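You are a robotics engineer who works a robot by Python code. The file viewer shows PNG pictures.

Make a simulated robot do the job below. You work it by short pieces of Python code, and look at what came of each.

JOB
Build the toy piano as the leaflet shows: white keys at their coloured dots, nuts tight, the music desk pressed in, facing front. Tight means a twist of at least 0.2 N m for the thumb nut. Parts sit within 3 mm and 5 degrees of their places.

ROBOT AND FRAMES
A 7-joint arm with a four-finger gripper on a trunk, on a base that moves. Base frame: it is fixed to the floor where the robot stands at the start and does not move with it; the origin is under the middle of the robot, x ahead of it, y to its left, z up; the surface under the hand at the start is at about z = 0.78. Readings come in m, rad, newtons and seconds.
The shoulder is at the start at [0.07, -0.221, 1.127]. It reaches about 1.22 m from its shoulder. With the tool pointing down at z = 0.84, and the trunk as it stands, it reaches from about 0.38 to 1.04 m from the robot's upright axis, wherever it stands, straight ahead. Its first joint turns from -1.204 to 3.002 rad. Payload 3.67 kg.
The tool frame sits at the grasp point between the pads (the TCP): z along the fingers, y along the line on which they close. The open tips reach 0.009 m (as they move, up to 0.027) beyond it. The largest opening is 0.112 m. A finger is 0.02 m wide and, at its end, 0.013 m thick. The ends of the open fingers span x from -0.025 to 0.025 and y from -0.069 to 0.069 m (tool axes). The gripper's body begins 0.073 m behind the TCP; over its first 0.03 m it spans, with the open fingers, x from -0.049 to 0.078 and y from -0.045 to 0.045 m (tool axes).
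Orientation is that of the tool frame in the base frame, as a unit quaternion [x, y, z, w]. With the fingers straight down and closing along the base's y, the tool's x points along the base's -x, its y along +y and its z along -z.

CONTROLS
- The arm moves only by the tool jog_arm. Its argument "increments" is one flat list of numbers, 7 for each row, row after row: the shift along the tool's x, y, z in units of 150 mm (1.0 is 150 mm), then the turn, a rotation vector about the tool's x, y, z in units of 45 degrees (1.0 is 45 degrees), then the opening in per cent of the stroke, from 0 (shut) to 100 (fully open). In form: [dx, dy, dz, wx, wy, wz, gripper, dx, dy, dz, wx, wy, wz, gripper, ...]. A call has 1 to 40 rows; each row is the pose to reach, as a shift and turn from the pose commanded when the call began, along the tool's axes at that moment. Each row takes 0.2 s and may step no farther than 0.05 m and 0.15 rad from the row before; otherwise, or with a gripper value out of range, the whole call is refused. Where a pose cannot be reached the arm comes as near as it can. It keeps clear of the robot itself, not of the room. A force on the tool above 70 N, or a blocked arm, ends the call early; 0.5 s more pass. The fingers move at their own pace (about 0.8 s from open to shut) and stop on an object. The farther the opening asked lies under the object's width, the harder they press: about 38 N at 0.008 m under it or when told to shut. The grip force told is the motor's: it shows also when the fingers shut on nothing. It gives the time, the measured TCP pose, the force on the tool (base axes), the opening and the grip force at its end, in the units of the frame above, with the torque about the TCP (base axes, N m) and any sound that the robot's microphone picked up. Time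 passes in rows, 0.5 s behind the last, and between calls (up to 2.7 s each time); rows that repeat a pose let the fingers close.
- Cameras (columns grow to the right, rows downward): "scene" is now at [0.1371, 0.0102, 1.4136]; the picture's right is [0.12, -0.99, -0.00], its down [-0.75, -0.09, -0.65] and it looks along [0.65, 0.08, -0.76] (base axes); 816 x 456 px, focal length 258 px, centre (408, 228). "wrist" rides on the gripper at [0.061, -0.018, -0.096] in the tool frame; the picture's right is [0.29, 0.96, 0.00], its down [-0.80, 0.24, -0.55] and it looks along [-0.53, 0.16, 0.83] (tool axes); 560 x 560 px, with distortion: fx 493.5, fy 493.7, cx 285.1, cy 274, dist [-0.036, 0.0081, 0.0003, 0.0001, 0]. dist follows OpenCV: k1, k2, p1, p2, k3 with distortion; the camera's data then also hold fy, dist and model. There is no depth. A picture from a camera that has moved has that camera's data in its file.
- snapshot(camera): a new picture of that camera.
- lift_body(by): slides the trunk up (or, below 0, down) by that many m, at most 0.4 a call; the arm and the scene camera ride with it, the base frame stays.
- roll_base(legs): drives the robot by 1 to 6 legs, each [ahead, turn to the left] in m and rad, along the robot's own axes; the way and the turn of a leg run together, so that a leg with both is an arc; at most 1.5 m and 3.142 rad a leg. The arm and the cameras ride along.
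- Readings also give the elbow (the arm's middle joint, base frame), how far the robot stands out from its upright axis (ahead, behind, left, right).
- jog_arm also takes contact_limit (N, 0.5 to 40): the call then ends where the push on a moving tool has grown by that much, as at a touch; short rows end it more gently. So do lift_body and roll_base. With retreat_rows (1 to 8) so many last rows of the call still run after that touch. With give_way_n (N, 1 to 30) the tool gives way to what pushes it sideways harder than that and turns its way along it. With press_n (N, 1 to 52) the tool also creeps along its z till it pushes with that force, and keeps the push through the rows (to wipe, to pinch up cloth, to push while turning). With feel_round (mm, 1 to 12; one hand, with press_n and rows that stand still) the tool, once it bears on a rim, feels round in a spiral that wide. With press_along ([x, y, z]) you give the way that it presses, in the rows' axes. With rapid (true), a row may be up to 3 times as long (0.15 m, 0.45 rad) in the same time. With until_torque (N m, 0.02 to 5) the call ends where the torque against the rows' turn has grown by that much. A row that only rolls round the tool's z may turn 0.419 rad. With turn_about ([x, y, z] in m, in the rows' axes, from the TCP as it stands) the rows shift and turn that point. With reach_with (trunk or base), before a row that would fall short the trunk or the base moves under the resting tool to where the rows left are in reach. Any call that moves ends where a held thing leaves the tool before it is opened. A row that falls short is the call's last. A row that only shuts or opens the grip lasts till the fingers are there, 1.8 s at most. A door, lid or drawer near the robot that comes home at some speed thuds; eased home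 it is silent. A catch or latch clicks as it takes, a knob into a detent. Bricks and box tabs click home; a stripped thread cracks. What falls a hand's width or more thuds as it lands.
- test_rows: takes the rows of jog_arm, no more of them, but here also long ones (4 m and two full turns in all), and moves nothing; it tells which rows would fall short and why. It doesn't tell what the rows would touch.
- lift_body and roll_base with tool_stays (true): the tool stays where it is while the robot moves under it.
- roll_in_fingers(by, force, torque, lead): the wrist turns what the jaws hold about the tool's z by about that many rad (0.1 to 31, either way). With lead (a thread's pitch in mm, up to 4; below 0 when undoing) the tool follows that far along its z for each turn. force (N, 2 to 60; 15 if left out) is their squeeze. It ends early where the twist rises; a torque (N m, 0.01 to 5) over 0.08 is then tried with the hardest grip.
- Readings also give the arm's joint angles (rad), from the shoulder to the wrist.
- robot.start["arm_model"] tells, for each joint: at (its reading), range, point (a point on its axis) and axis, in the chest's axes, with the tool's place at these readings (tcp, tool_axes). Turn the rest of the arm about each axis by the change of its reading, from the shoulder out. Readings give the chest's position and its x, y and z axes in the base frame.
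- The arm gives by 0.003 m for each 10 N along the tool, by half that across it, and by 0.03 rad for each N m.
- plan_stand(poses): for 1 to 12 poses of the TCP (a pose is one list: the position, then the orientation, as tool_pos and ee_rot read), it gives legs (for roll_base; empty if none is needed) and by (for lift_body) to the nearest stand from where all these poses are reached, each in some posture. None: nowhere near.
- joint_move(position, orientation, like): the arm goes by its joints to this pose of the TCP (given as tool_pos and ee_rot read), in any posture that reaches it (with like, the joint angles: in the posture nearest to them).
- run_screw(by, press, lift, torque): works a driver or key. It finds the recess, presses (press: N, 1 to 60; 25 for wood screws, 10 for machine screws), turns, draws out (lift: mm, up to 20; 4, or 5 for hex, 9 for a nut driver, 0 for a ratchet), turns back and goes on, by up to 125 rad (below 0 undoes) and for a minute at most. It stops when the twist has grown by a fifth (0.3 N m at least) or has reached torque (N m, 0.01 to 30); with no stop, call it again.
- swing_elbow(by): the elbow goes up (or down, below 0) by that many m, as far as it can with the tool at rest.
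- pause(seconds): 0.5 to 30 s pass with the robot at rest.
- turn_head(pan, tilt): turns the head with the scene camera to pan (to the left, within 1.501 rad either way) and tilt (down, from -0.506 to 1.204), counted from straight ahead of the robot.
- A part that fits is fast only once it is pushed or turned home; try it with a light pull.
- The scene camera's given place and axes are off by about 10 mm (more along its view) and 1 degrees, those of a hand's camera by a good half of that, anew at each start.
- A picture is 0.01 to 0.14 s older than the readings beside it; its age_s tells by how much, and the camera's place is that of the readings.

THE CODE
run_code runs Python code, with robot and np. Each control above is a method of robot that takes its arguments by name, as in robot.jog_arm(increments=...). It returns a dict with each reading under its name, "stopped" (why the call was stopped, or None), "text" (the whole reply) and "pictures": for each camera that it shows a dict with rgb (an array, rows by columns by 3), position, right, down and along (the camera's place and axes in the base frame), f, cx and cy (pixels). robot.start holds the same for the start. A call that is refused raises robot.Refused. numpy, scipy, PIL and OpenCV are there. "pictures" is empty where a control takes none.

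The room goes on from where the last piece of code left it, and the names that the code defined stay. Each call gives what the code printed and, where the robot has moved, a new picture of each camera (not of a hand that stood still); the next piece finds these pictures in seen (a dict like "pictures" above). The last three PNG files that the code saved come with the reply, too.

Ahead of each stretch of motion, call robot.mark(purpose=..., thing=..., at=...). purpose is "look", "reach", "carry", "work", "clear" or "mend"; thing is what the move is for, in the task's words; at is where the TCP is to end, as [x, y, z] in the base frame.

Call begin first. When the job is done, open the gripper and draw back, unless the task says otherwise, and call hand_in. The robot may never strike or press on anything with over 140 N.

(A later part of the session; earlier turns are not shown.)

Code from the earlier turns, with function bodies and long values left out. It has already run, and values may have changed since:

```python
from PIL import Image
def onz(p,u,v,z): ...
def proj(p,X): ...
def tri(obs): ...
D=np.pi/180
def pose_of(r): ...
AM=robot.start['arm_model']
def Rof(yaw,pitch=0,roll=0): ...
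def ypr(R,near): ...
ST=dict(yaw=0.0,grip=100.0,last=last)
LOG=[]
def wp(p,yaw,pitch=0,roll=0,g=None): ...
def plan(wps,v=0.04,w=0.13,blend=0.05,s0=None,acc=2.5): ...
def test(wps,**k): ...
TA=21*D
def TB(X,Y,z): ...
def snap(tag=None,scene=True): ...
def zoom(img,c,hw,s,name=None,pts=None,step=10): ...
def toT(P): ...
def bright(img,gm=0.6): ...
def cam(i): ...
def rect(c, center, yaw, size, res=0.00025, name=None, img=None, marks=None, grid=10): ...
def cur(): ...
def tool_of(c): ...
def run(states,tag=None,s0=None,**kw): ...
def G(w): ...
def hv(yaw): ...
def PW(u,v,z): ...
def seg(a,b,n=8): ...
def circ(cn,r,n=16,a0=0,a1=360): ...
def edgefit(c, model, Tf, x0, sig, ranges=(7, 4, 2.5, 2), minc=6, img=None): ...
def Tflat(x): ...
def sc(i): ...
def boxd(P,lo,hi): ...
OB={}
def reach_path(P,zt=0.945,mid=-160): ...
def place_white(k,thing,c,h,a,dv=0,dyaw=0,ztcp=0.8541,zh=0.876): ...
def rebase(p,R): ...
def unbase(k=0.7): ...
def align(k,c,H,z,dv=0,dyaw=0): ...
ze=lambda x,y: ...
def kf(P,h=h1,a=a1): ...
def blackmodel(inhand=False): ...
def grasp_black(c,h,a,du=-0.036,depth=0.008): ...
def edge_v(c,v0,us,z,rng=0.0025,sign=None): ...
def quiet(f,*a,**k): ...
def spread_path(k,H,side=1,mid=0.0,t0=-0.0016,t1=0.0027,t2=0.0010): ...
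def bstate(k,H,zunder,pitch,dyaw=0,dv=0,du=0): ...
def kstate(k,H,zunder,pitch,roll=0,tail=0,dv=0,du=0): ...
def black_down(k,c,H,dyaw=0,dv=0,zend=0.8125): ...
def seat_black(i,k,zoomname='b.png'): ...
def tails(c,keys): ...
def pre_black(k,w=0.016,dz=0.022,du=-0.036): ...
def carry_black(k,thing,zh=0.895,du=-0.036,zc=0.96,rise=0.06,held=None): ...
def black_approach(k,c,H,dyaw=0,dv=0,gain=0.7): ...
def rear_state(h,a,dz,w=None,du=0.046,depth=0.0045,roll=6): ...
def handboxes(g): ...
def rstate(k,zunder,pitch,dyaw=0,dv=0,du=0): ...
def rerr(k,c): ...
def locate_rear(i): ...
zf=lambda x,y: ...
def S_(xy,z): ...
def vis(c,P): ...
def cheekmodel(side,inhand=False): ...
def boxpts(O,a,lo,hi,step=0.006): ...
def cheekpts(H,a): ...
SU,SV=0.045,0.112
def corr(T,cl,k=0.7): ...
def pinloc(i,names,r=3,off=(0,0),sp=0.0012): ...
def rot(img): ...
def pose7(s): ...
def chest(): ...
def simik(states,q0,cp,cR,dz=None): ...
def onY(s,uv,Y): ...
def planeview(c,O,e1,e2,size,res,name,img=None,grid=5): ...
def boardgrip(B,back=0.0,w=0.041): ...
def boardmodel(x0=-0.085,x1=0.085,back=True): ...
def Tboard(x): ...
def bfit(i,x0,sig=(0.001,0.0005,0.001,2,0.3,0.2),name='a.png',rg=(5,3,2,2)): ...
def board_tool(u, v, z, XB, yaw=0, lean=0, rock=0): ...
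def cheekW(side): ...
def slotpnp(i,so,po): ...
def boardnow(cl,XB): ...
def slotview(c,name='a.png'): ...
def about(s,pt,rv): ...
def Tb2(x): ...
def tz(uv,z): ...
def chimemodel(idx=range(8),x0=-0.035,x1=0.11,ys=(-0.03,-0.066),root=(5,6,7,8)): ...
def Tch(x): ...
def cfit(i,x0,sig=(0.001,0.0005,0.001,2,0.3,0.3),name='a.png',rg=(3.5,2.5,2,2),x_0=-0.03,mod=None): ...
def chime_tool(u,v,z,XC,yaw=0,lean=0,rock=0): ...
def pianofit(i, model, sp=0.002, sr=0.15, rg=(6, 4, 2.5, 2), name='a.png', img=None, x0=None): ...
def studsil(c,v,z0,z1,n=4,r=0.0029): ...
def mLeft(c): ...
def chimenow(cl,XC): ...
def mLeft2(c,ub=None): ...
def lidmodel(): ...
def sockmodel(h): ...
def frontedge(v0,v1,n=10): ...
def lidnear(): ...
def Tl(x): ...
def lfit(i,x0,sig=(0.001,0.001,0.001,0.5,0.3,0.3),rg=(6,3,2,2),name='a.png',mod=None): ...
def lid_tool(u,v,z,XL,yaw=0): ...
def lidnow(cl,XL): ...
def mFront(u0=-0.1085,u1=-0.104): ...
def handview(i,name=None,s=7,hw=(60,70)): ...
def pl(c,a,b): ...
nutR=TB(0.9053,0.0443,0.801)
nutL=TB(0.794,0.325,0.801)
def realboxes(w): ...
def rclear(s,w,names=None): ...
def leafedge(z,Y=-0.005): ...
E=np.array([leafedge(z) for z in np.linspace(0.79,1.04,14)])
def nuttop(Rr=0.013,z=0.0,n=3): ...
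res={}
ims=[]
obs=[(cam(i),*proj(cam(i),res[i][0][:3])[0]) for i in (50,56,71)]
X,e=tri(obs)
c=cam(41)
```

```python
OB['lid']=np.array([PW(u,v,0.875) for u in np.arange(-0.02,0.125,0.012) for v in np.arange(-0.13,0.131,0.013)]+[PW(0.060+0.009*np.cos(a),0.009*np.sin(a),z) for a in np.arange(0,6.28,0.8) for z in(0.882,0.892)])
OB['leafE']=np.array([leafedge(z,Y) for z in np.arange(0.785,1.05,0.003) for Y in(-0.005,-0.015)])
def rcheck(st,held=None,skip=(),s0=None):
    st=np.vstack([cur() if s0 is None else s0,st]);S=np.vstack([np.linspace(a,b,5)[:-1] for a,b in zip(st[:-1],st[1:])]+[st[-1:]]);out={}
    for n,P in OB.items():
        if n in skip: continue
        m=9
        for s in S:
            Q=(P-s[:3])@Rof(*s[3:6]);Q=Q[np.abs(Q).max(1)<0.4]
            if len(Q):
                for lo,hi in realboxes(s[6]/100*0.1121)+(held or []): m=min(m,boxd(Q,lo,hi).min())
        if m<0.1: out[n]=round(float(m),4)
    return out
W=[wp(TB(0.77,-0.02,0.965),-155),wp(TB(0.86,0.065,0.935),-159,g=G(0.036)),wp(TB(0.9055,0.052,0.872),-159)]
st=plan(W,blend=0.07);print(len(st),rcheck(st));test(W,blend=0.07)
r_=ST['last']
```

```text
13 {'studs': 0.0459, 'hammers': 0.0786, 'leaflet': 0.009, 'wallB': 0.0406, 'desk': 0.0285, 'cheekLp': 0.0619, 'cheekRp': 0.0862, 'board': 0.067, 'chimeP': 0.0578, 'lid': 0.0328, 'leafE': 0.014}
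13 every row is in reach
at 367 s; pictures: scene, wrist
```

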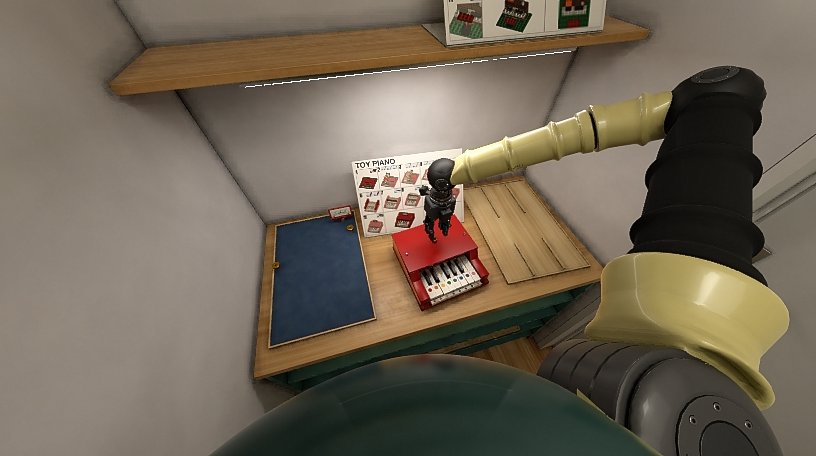

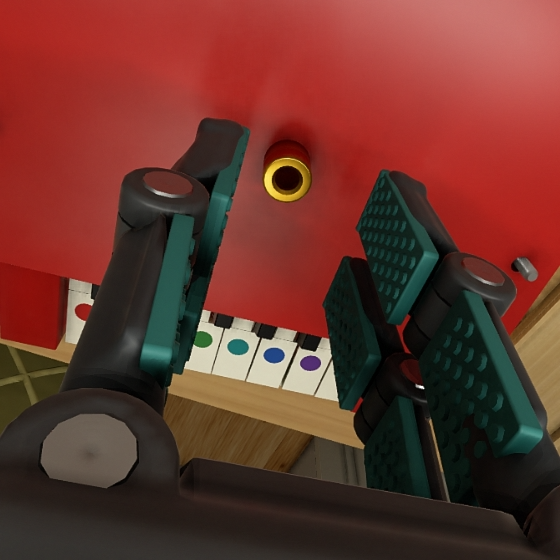

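```python
o=simik(st,ST['last']['joint angles'],*chest());print(o[-1])
assert o[-1][1][0]<0.72
robot.mark(purpose="reach",thing="thumb nut",at=list(TB(0.9055,0.046,0.822)))
r=run(st,'nutR_hi');i=len(LOG)-1
c=cam(i);zoom(bright(c['rgb'],0.7),(280,280),280,2.4,'a.png',pts=list(proj(c,E))+list(proj(c,nutR)),step=20);print(i)
```

```text
(array([1.6153, 0.3672, 0.9958, 1.3419, 1.7579, 1.0399, 1.0645]), array([ 0.6716, -0.2955,  1.3307]), array([0.9054, 0.0521, 1.0935]), np.float64(2.90727084835471e-16))
t=371.0 pos=[0.8272 0.3728 0.8752] ypr=[-159.27   -0.08   -0.45] meas-cmd=[ 0.5 -0.2  3.2][-0.27 -0.08 -0.45] F=[0.5, 0.7, 0.7] M=[0.03, 0.03, -0.01] w=0.0367 gf=0.0 q=[1.628, 0.375, 0.995, 1.354, 1.766, 1.037, 1.065] elb=[0.7344, -0.0394, 1.3344] chz=1.3252 stop=None
121
at 371 s; pictures: scene, wrist, a.png
```

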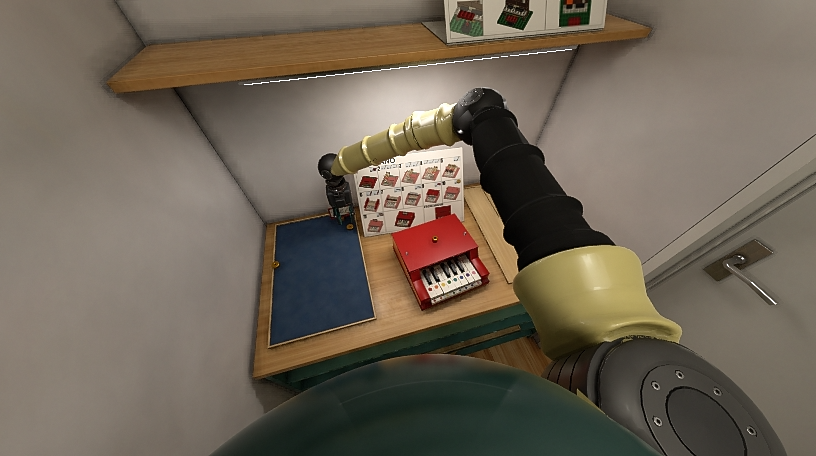

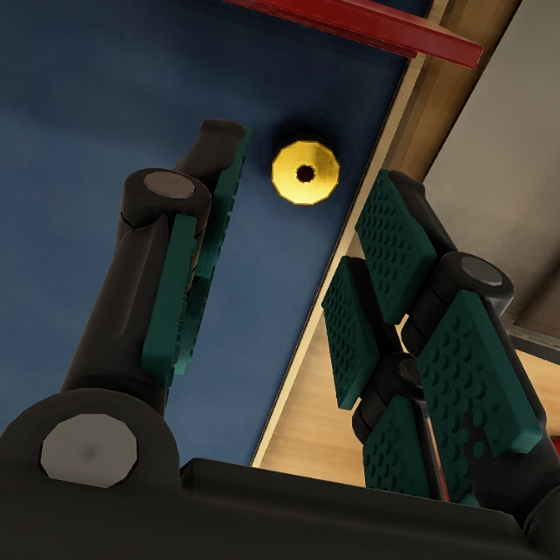

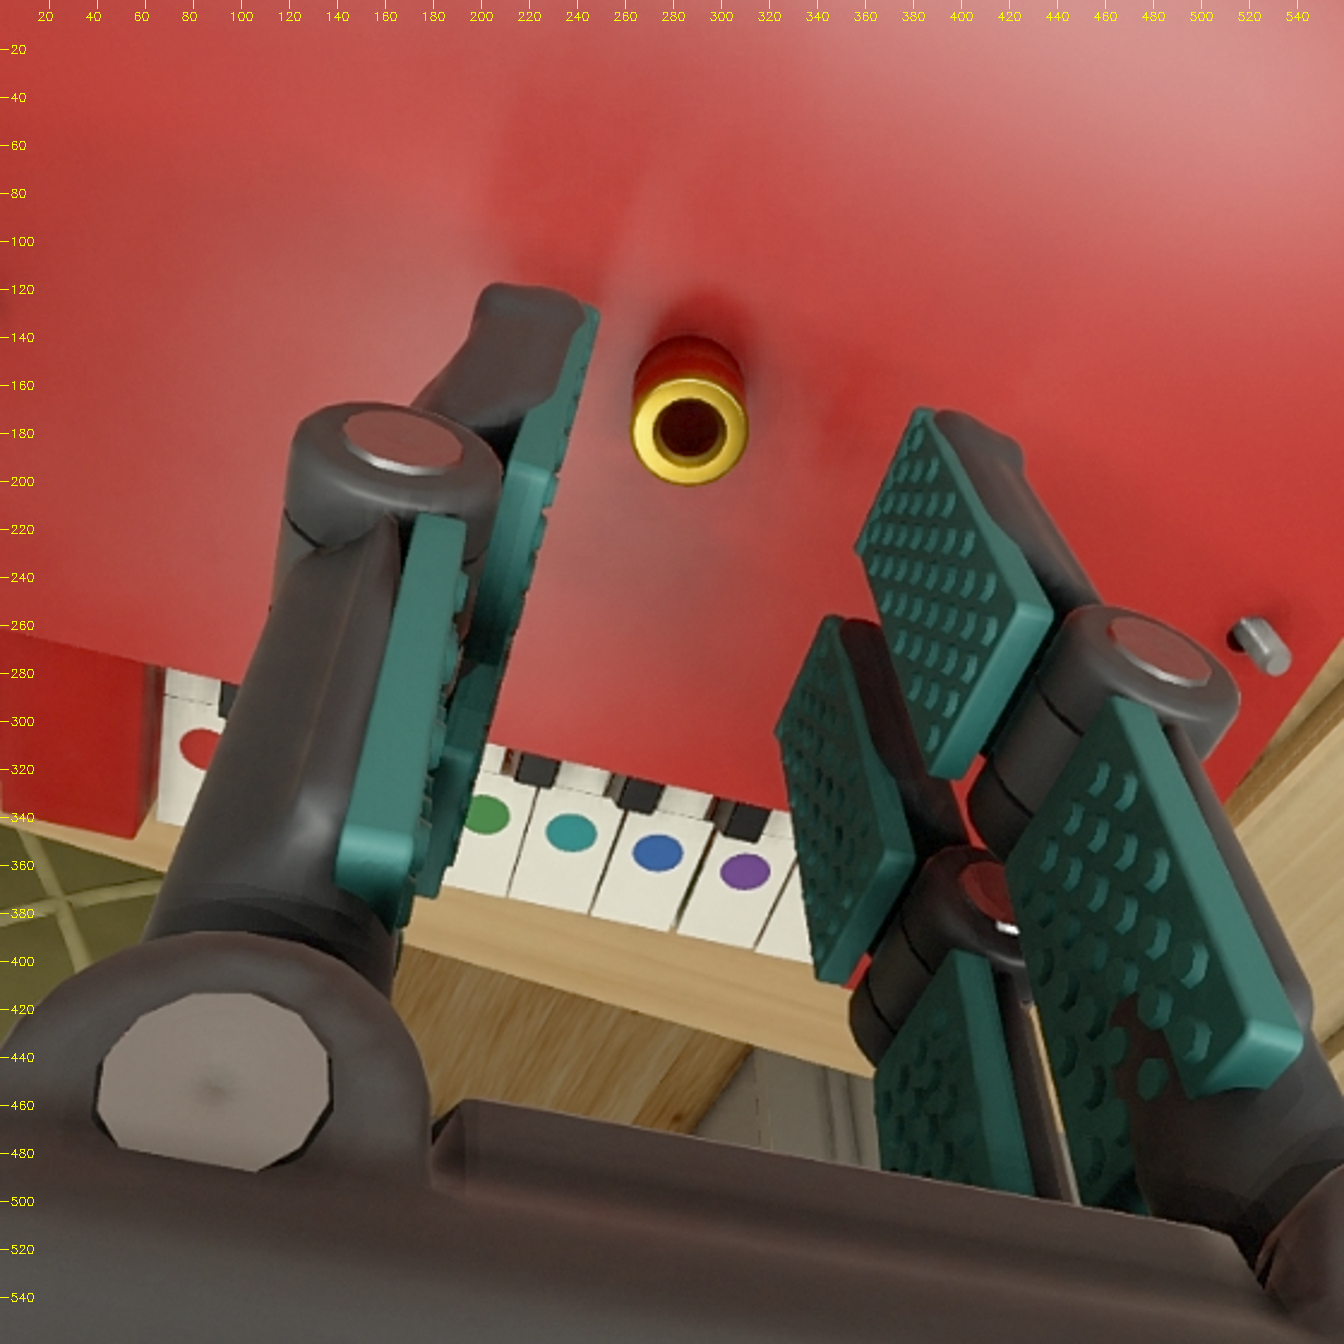

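```python
snap('nutR_hi');i=len(LOG)-1;c=cam(i)
best=None
for a0 in (0,10,20):
    P0=onz(c,305,173.5,0.803)
    x,inf=edgefit(c,nuttop()+circ([0,0,0],0.0033,10),Tflat,np.r_[P0,a0],[0.004,0.004,0.006,15])
    if best is None or inf['med']<best[1]['med']: best=(x,inf)
x,inf=best;res[i]=best;print(toT(x[:3]),x[3]%30,inf['n'],inf['med'],inf['bad'])
for ids in ((50,i),(56,i),(71,i),(50,56,71,i)):
    X,e=tri([(cam(k),*proj(cam(k),res[k][0][:3])[0]) for k in ids]);print(ids,toT(X),np.round(e,1).tolist())
print('R',13*np.linalg.norm(X-c['position'])/np.linalg.norm(x[:3]-c['position']))
zoom(bright(c['rgb'],0.6),(280,280),280,2.4,'a.png',pts=list(proj(c,E))+list(proj(c,X)),step=20)
zoom(bright(c['rgb'],0.6),(305,168),50,10,'b.png',pts=inf['uv'])
rect(c,TB(0.905,0.02,0.793),TA,(0.16,0.12),0.00015,'c.png',img=bright(c['rgb'],0.6),grid=5)
```

```text
snap 122 nutR_hi
[0.9059 0.0464 0.8042] 20.82185806332148 46 0.15526474113069502 0
(50, 122) [0.9043 0.0456 0.801 ] [[0.7, -0.4], [0.3, 0.9]]
(56, 122) [0.905  0.0461 0.8014] [[-0.5, 0.2], [-0.1, -0.6]]
(71, 122) [0.9053 0.0461 0.8021] [[-0.7, 0.1], [0.2, -0.7]]
(50, 56, 71, 122) [0.9049 0.0456 0.8012] [[1.7, 0.2], [-1.0, 0.3], [-1.2, -0.9], [0.9, -0.2]]
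R 13.226079700160358
at 371 s; pictures: a.png, b.png, c.png
```

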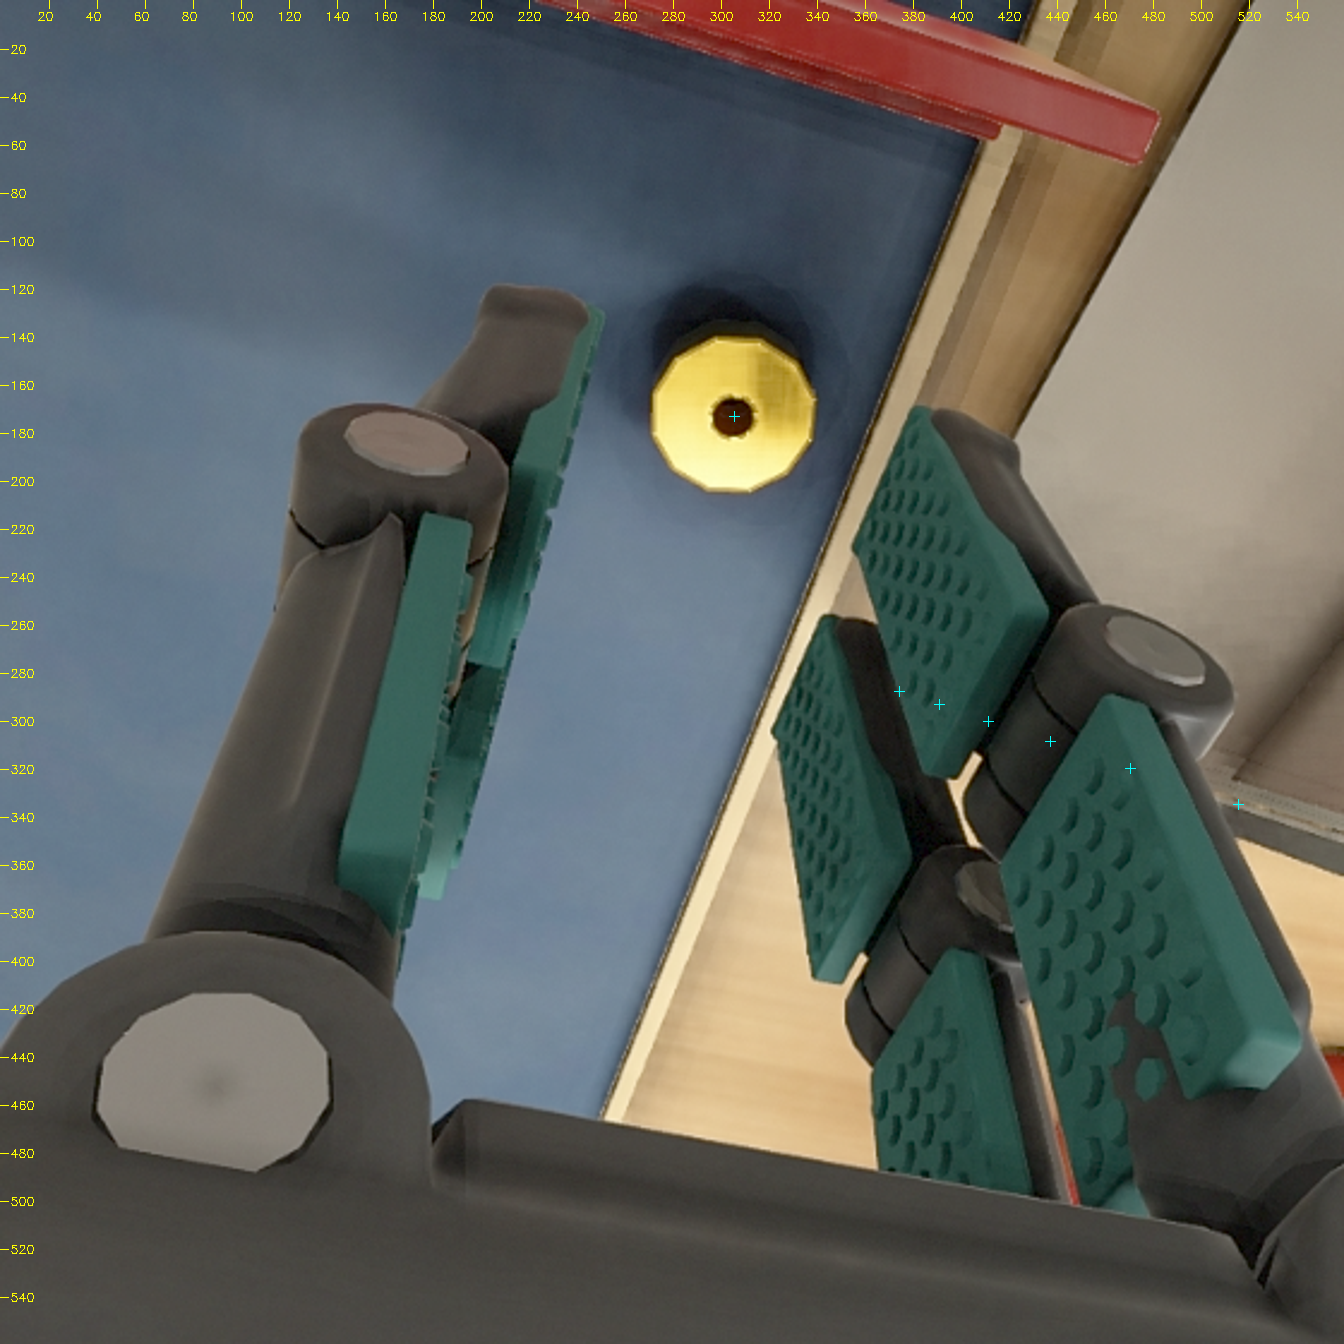

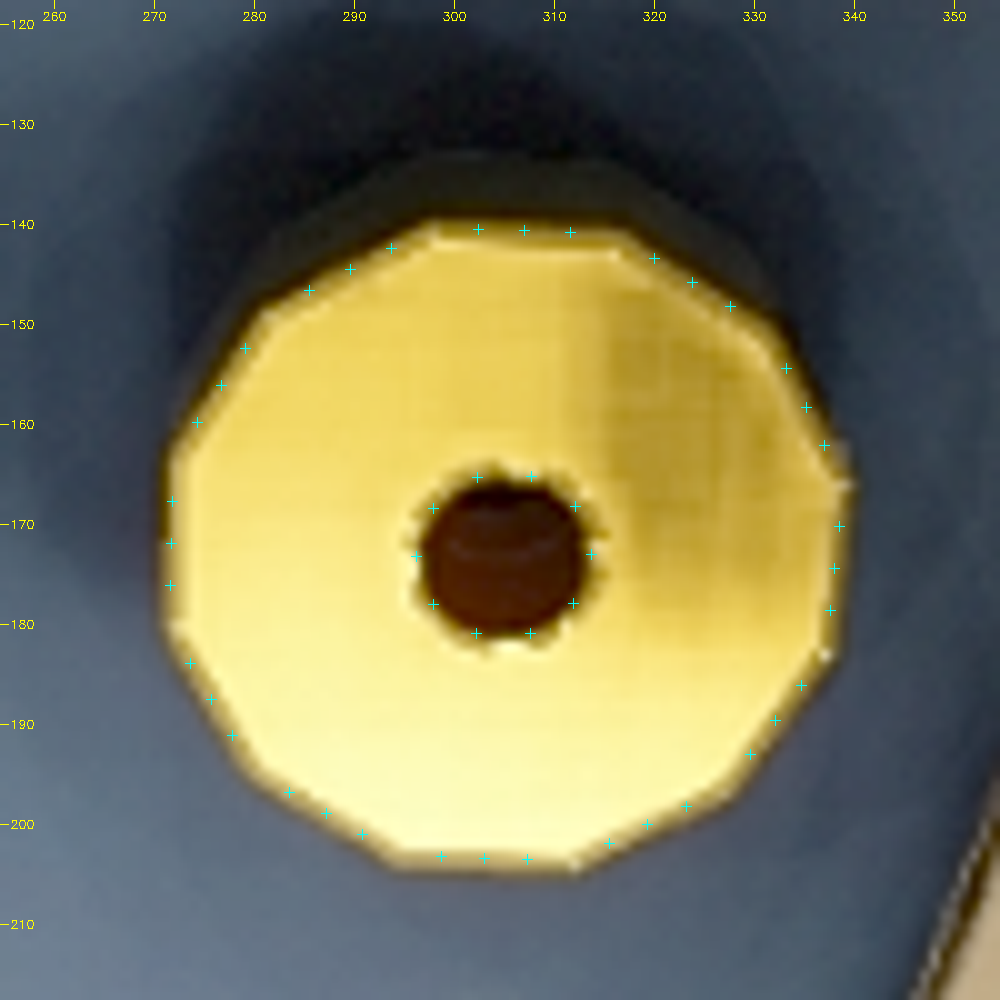

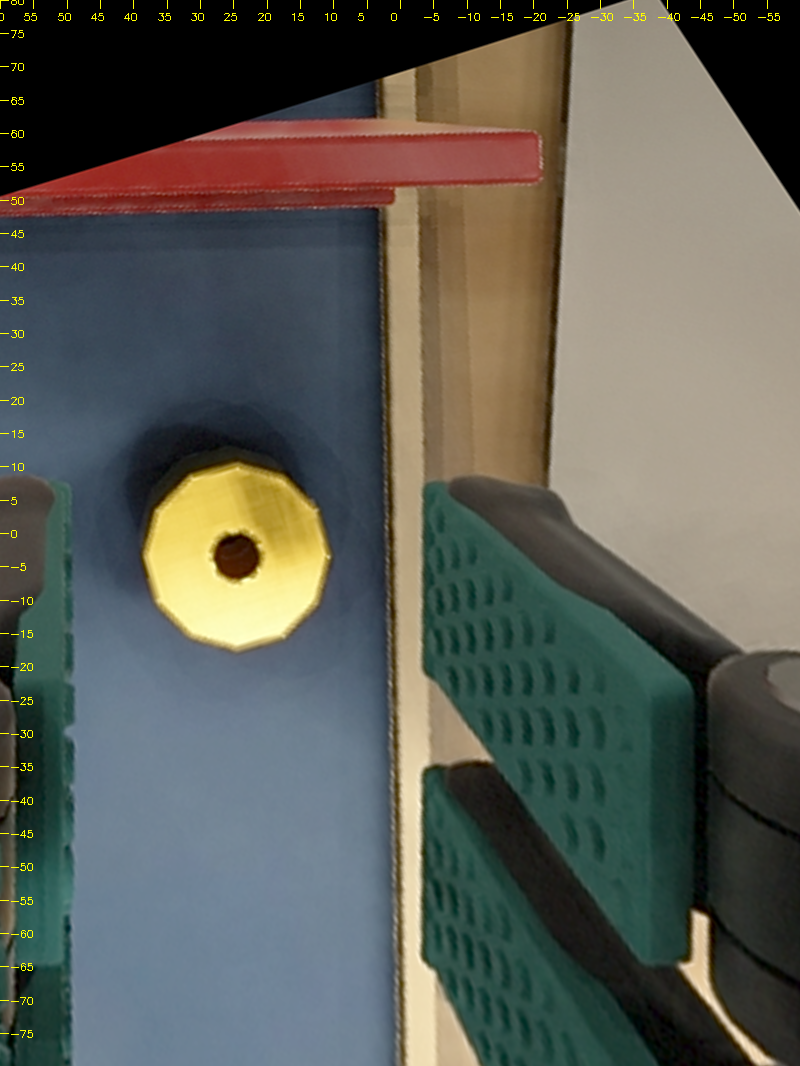

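```python
NR=onz(c,*proj(c,res[122][0][:3])[0],0.8015);print(toT(NR))
T=wp(np.r_[NR[:2],0.8218],-159,g=G(0.036));s=corr(T,c)
mid=s.copy();mid[2]+=0.022
st=plan([mid,s],v=0.012,blend=0.01);print(len(st),rcheck(st))
r=run(st,contact_limit=4);snap('nutR_at');i=len(LOG)-1;c=cam(i)
def nutfit(c,P0,a0,R0=0.0132,sig=(0.003,0.003,0.004,8),rg=(7,4,2.5,2)):
    x,inf=edgefit(c,nuttop(R0)+circ([0,0,0],0.0033,10),Tflat,np.r_[P0,a0],list(sig),ranges=rg);return x,inf
x,inf=nutfit(c,NR,20.8);p,R=tool_of(c);print(toT(x[:3]),x[3],inf['n'],inf['med'],inf['bad'],'in tool',(x[:3]-p)@R*1000)
res[i]=(x,inf);print(toT(tri([(cam(k),*proj(cam(k),res[k][0][:3])[0]) for k in (122,i)])[0]))
zoom(bright(c['rgb'],0.6),(280,280),280,2.4,'a.png',pts=inf['uv'],step=20)
```

```text
[0.9048 0.0459 0.8015]
delta [  1.9  -5.8 -54. ] [0.1  0.08 0.31]
7 {'leaflet': 0.0013, 'wallB': 0.0406, 'desk': 0.0218, 'leafE': 0.0063}
t=373.8 pos=[0.8282 0.3663 0.8199] ypr=[-159.27    0.23   -0.04] meas-cmd=[-0.4 -0.9  1.9][-0.37  0.15 -0.36] F=[-0.5, 0.4, -0.8] M=[-0.03, -0.01, -0.01] w=0.0367 gf=0.0 q=[1.56, 0.354, 0.974, 1.299, 1.745, 0.993, 1.051] elb=[0.7317, -0.0299, 1.2968] chz=1.3252 stop=None
snap 123 nutR_at
[0.9047 0.0462 0.8011] 20.04608533254529 46 0.2652890316068093 5 in tool [ 1.0582  0.2584 18.9509]
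[0.9046 0.046  0.801 ]
at 374 s; pictures: scene, wrist, a.png
```

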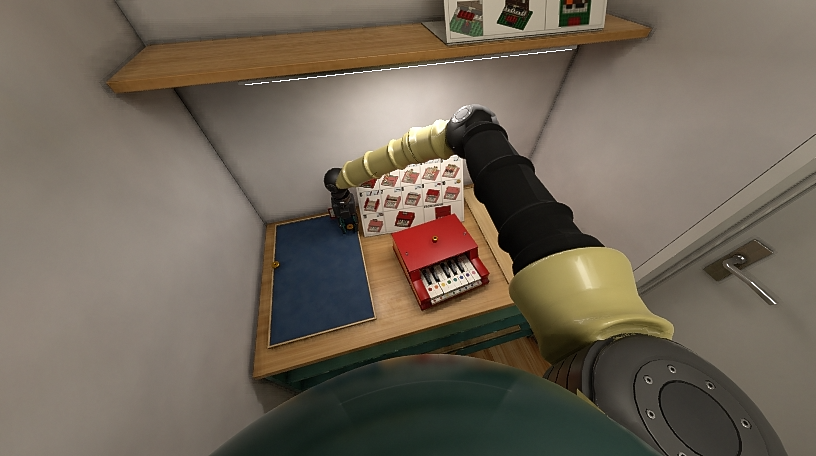

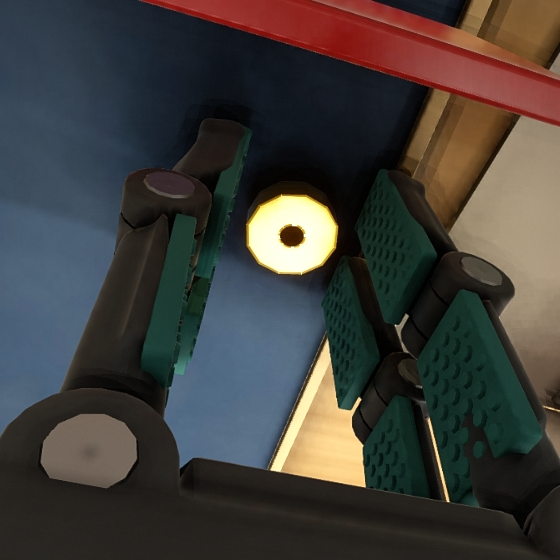

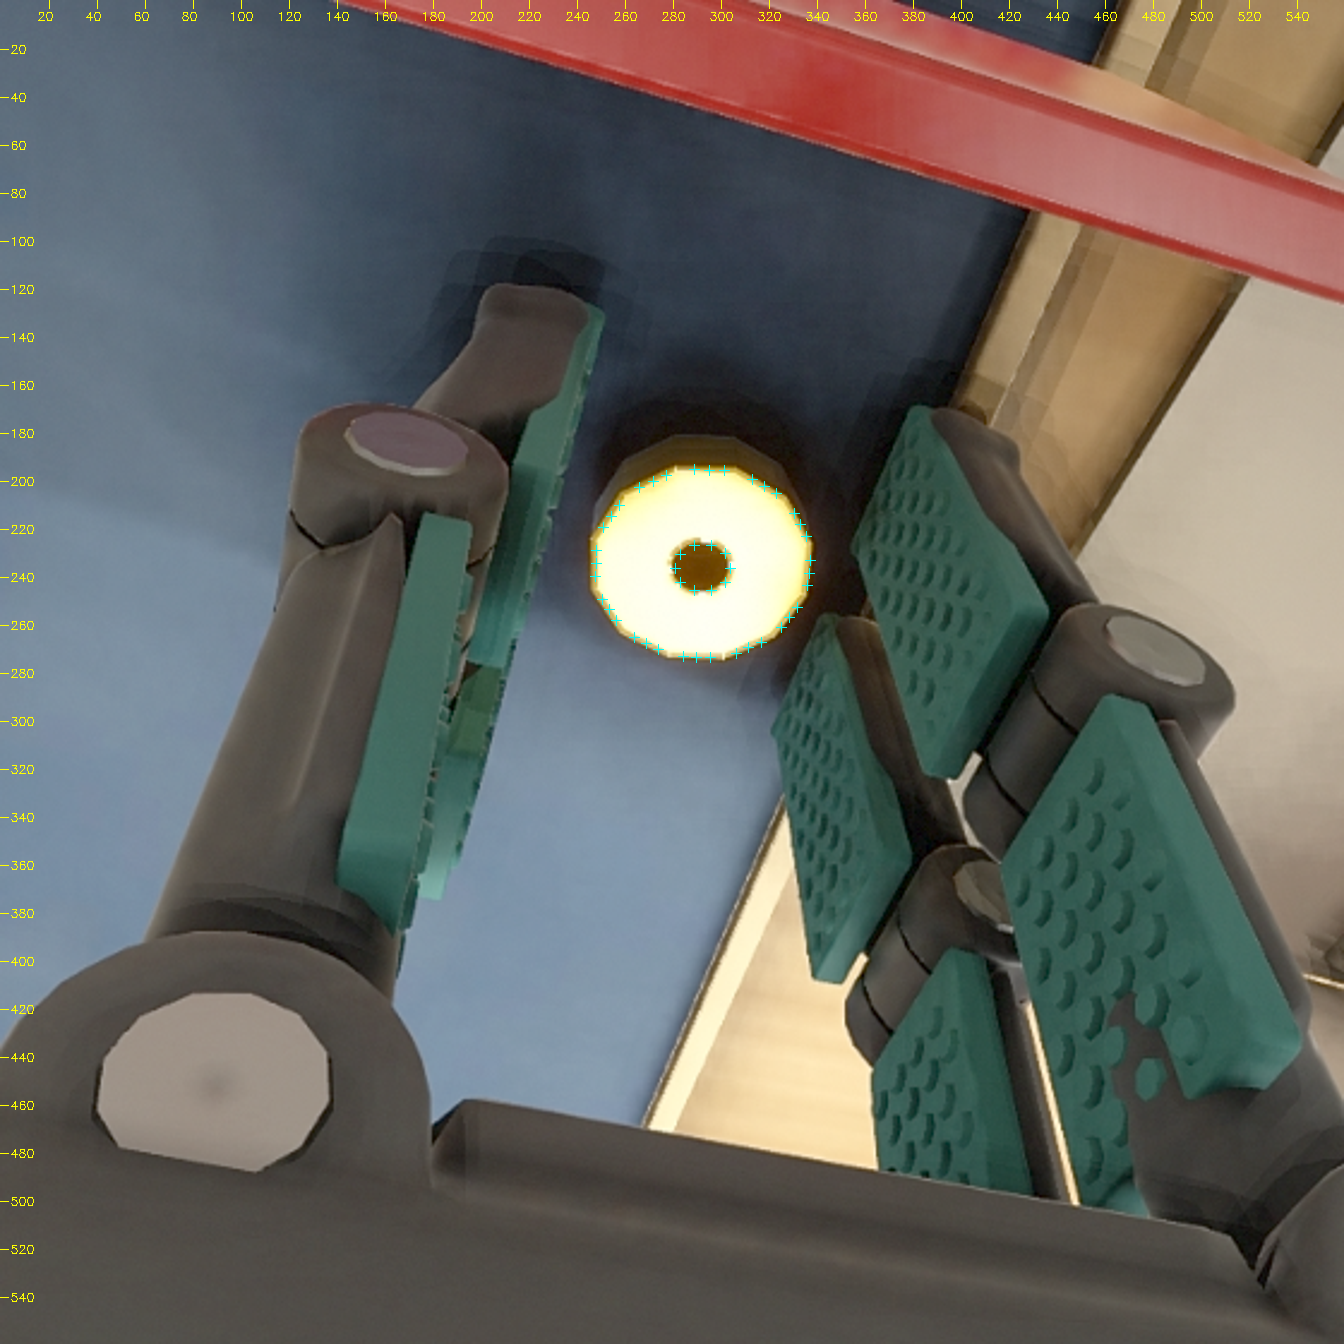

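```python
s=cur();s[:3]+=R@np.array([0.0011,0.0002,-0.0007]);s1=s.copy();s1[6]=G(0.031);s2=s.copy();s2[6]=G(0.018)
r=run([s1,s1,s2,s2]);snap('nutR_grip');i=len(LOG)-1;c=cam(i)
x,inf=nutfit(c,x[:3],20.8);p,R=tool_of(c);print(toT(x[:3]),x[3],inf['n'],inf['med'],inf['bad'],'in tool',(x[:3]-p)@R*1000)
zoom(bright(c['rgb'],0.6),(290,235),100,6,'a.png',pts=inf['uv'],step=20)
```

```text
t=374.9 pos=[0.829  0.3672 0.8215] ypr=[-158.68    0.32   -0.18] meas-cmd=[-0.7 -0.2  2.8][ 0.22  0.24 -0.49] F=[-0.4, -0.5, -0.4] M=[-0.01, 0.03, -0.03] w=0.023 gf=18.5 q=[1.56, 0.353, 0.976, 1.295, 1.747, 0.995, 1.04] elb=[0.7317, -0.0299, 1.2968] chz=1.3252 stop=None
   > mean force: [0.12, 0.04, 0.18]
snap 124 nutR_grip
[0.9061 0.0472 0.8028] 25.390189465253275 43 0.28009468967508755 6 in tool [ 1.4358 -0.4523 18.2014]
at 375 s; pictures: scene, wrist, a.png
```

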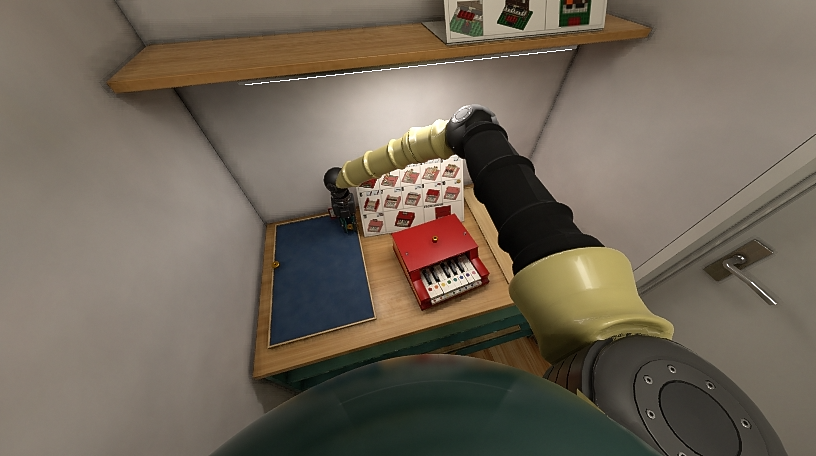

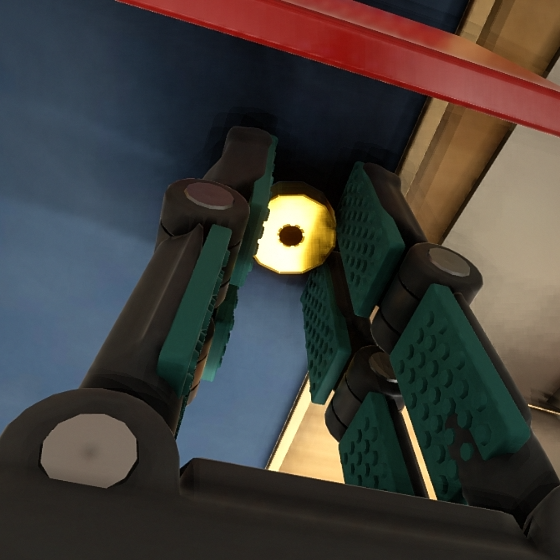

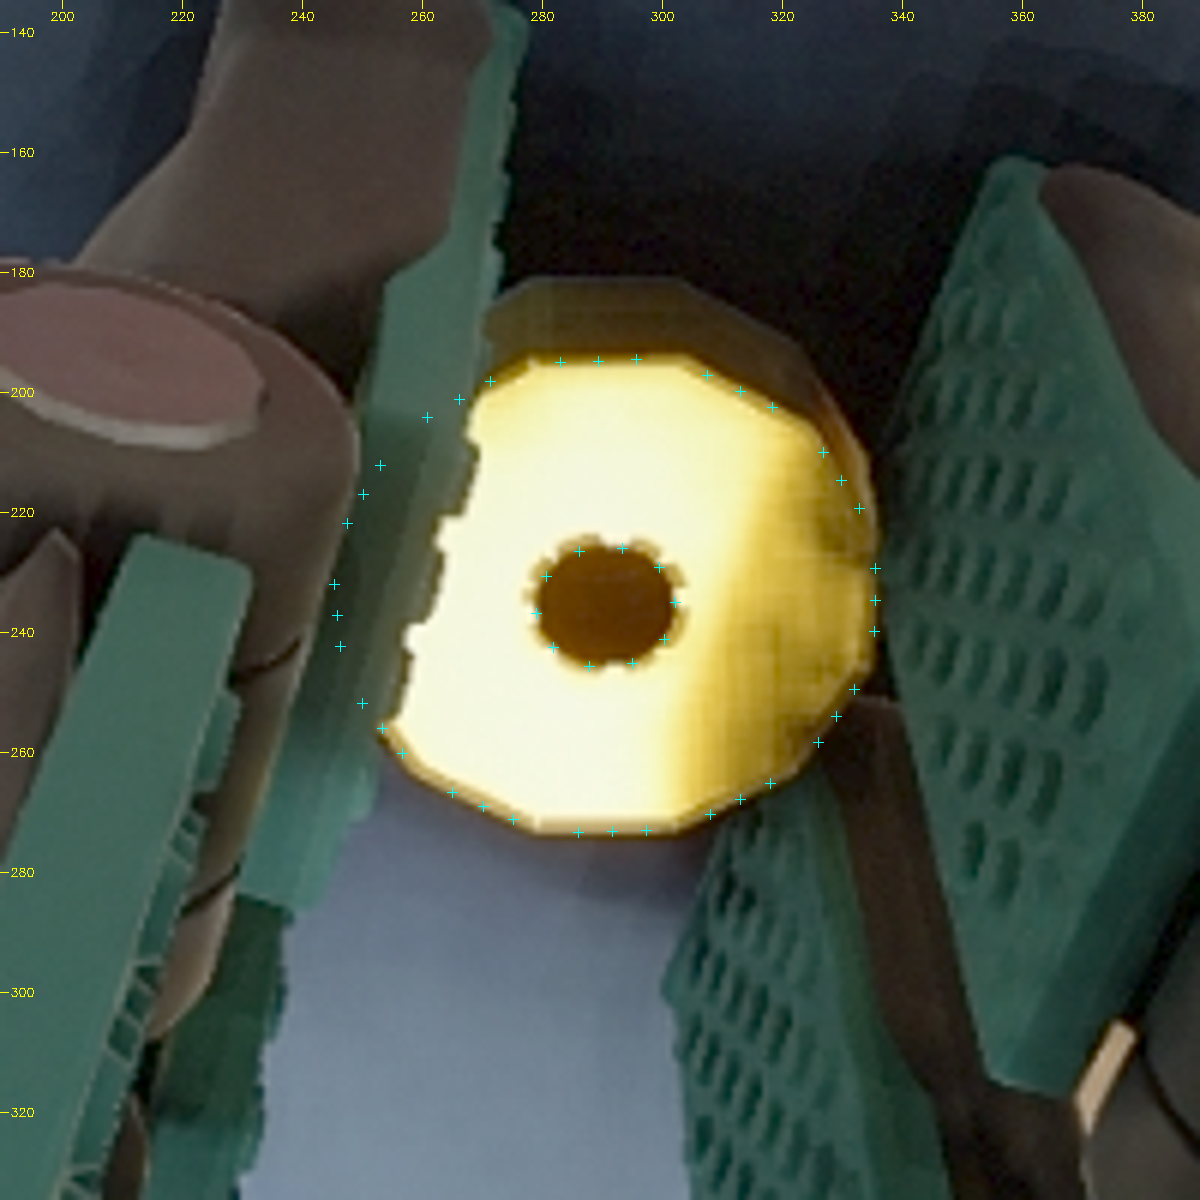

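```python
HELD=[((-0.015,-0.014,0.017),(0.015,0.014,0.034))]
hov=PW(SU+0.011,-SV,0.950)
s=cur()
W=[wp(TB(0.902,0.052,0.862),-159),wp(TB(0.835,0.035,0.945),-135),wp(TB(0.745,-0.17,0.968),-45),wp(hov,29.2)]
st=plan(W,w=0.14,blend=0.06);print(len(st),rcheck(st,HELD));test(W,w=0.14,blend=0.06)
o=simik(st,ST['last']['joint angles'],*chest());print(o[-1],max(q[1][0] for q in o))
```

```text
27 {'studs': 0.025, 'hammers': 0.0714, 'leaflet': 0.0011, 'wallB': 0.0398, 'desk': 0.0207, 'cheekLp': 0.0581, 'cheekRp': 0.0492, 'board': 0.0624, 'chimeP': 0.0492, 'lid': 0.0346, 'leafE': 0.0061}
27 would fall short: row 25 (row 25: joint 5, 7 at its end (1 is at the shoulder); short by 0.002 m and 0.122 rad; another posture of the arm reaches the last pose; with reach_with the robot looks for a place from which the rows are in reach)
(array([ 1.9622,  1.2659,  0.7826,  2.0306,  1.4891,  1.1505, -2.3954]), array([ 0.4071, -0.6709,  1.3701]), array([ 0.7107, -0.3545,  1.1715]), np.float64(3.0391369171286854e-16)) 0.6736443951642063
at 375 s; pictures: scene, wrist
```

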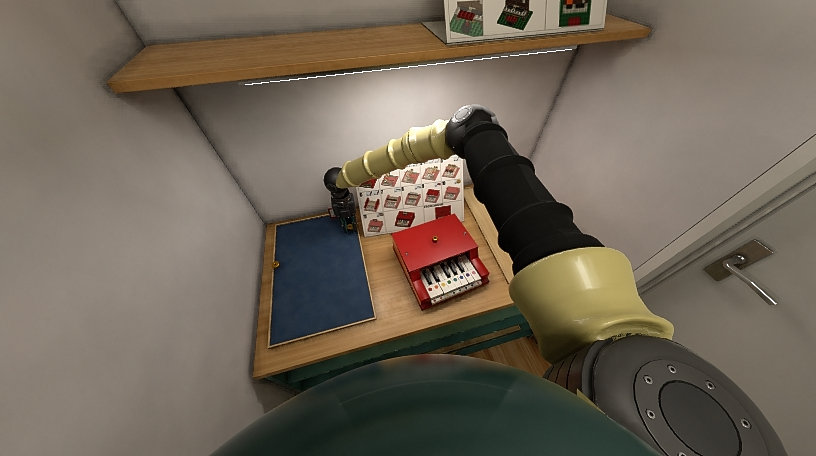

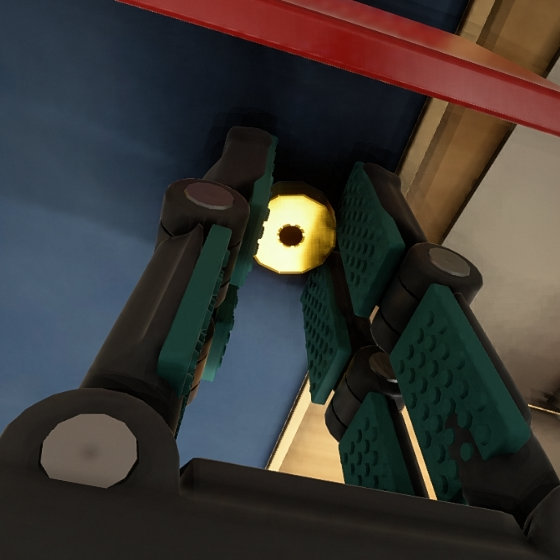

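```python
print(np.array(AM['range']))
for k in (17,41,87,97,99,106,108,117,118,120,121):
    e=LOG[k];print(k,e['tag'],np.round(ypr(pose_of(e['r'])[1],-2)/D,0),e['r']['joint angles'])
for yw in (10,-10,-30,-61):
    hov=PW(SU,-SV,0.950)+0.011*hv(yw)
    W=[wp(TB(0.902,0.052,0.862),-159),wp(TB(0.835,0.035,0.945),-140),wp(TB(0.745,-0.17,0.968),-140+(yw+140)*0.55),wp(hov,yw)]
    print(yw);test(W,w=0.14,blend=0.06)
```

```text
[[-1.1519  2.9671]
 [-0.4014  2.5656]
 [-2.5656  2.5656]
 [ 0.0349  2.5133]
 [-2.8623  2.8623]
 [-2.0071  2.0071]
 [-3.002   3.002 ]]
17 E_pre [-67.  -0.  -0.] [1.899, 0.321, 0.963, 1.573, 1.923, 1.096, -0.38]
41 B_pre [-248.    0.    0.] [2.185, -0.166, 0.604, 1.59, 2.536, 0.742, 2.677]
87 cheekR_grip [-71.   0.   1.] [2.447, 1.487, 0.56, 1.669, 1.609, 1.424, -1.241]
97 board_grip [-250.    0.   15.] [2.314, 1.799, 0.391, 1.834, 1.377, 1.426, 1.909]
99 board_hov [-241.   -0.  -74.] [2.564, 2.475, -0.098, 2.381, -0.515, 0.634, 2.618]
106 chime_grip [-251.   -0.   -0.] [2.032, 1.752, 0.621, 1.873, 1.318, 1.131, 1.97]
108 chime_hov [-241.    0.   -1.] [1.864, 1.009, 0.778, 2.054, 1.435, 1.009, 2.604]
117 lid_grip [-161.   -0.    0.] [1.641, 1.087, 0.789, 1.114, 1.969, 0.955, 0.073]
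118 lid_hov [-151.   -0.   -1.] [1.901, 1.016, 0.792, 2.018, 1.517, 1.044, 0.956]
120 lid_down [-151.   -0.    0.] [1.868, 1.025, 0.752, 2.058, 1.435, 1.004, 1.026]
121 released [-151.   -0.    0.] [1.951, 1.058, 0.761, 2.096, 1.494, 1.07, 1.0]
10
25 every row is in reach
-10
23 every row is in reach
-30
20 every row is in reach
-61
17 every row is in reach
at 375 s; pictures: scene, wrist
```

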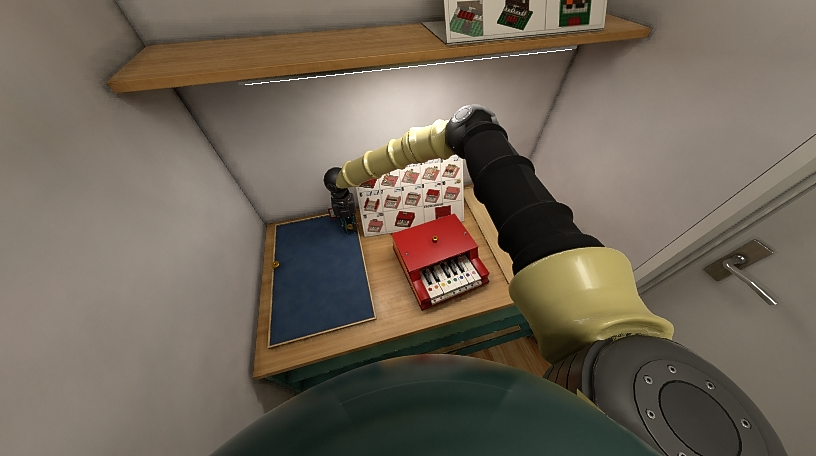

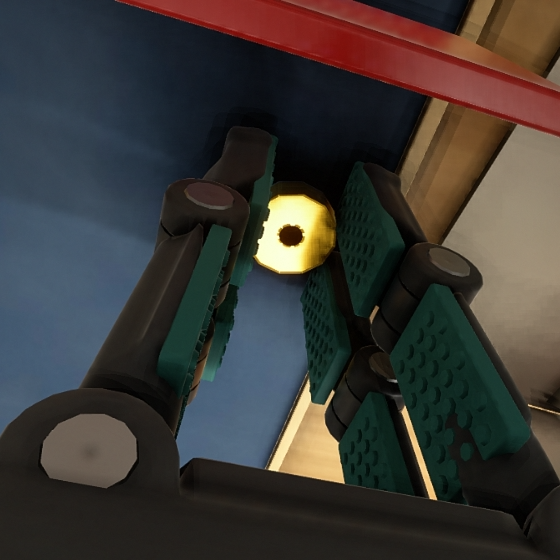

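```python
yw=-10;hov=PW(SU,-SV,0.950)+0.011*hv(yw)
W=[wp(TB(0.902,0.052,0.862),-159),wp(TB(0.835,0.035,0.945),-140),wp(TB(0.745,-0.17,0.968),-140+(yw+140)*0.55),wp(hov,yw)]
st=plan(W,w=0.14,blend=0.06);o=rcheck(st,HELD);print(o);assert o['leafE']>0.004
robot.mark(purpose="carry",thing="thumb nut",at=list(PW(SU,-SV,0.918)))
r=run(st);snap('nutR_hov');i=len(LOG)-1;c=cam(i)
zoom(bright(c['rgb'],0.7),(280,280),280,2.4,'a.png',pts=proj(c,[PW(SU,-SV,0.8865),PW(SU,-SV,0.875),PW(0.06,0.0005,0.892)]),step=20)
cs=sc(i);zoom(cs['rgb'],proj(cs,PW(SU,-SV,0.91))[0],35,14,'b.png')
```

```text
{'studs': 0.025, 'hammers': 0.0723, 'leaflet': 0.0011, 'wallB': 0.0398, 'desk': 0.0207, 'cheekLp': 0.0582, 'cheekRp': 0.0492, 'board': 0.0607, 'chimeP': 0.0492, 'lid': 0.0342, 'leafE': 0.0061}
t=380.0 pos=[ 0.7912 -0.0847  0.9499] ypr=[-10.33  -0.25   0.21] meas-cmd=[-0.6 -1.1 -0.1][-0.33 -0.25  0.21] F=[0.0, 0.3, -0.7] M=[0.01, 0.01, 0.02] w=0.023 gf=18.1 q=[1.969, 1.281, 0.773, 2.026, 1.492, 1.147, -1.726] elb=[0.614, -0.4838, 1.3704] chz=1.3289 stop=None
snap 125 nutR_hov
at 380 s; pictures: scene, wrist, a.png, b.png
```

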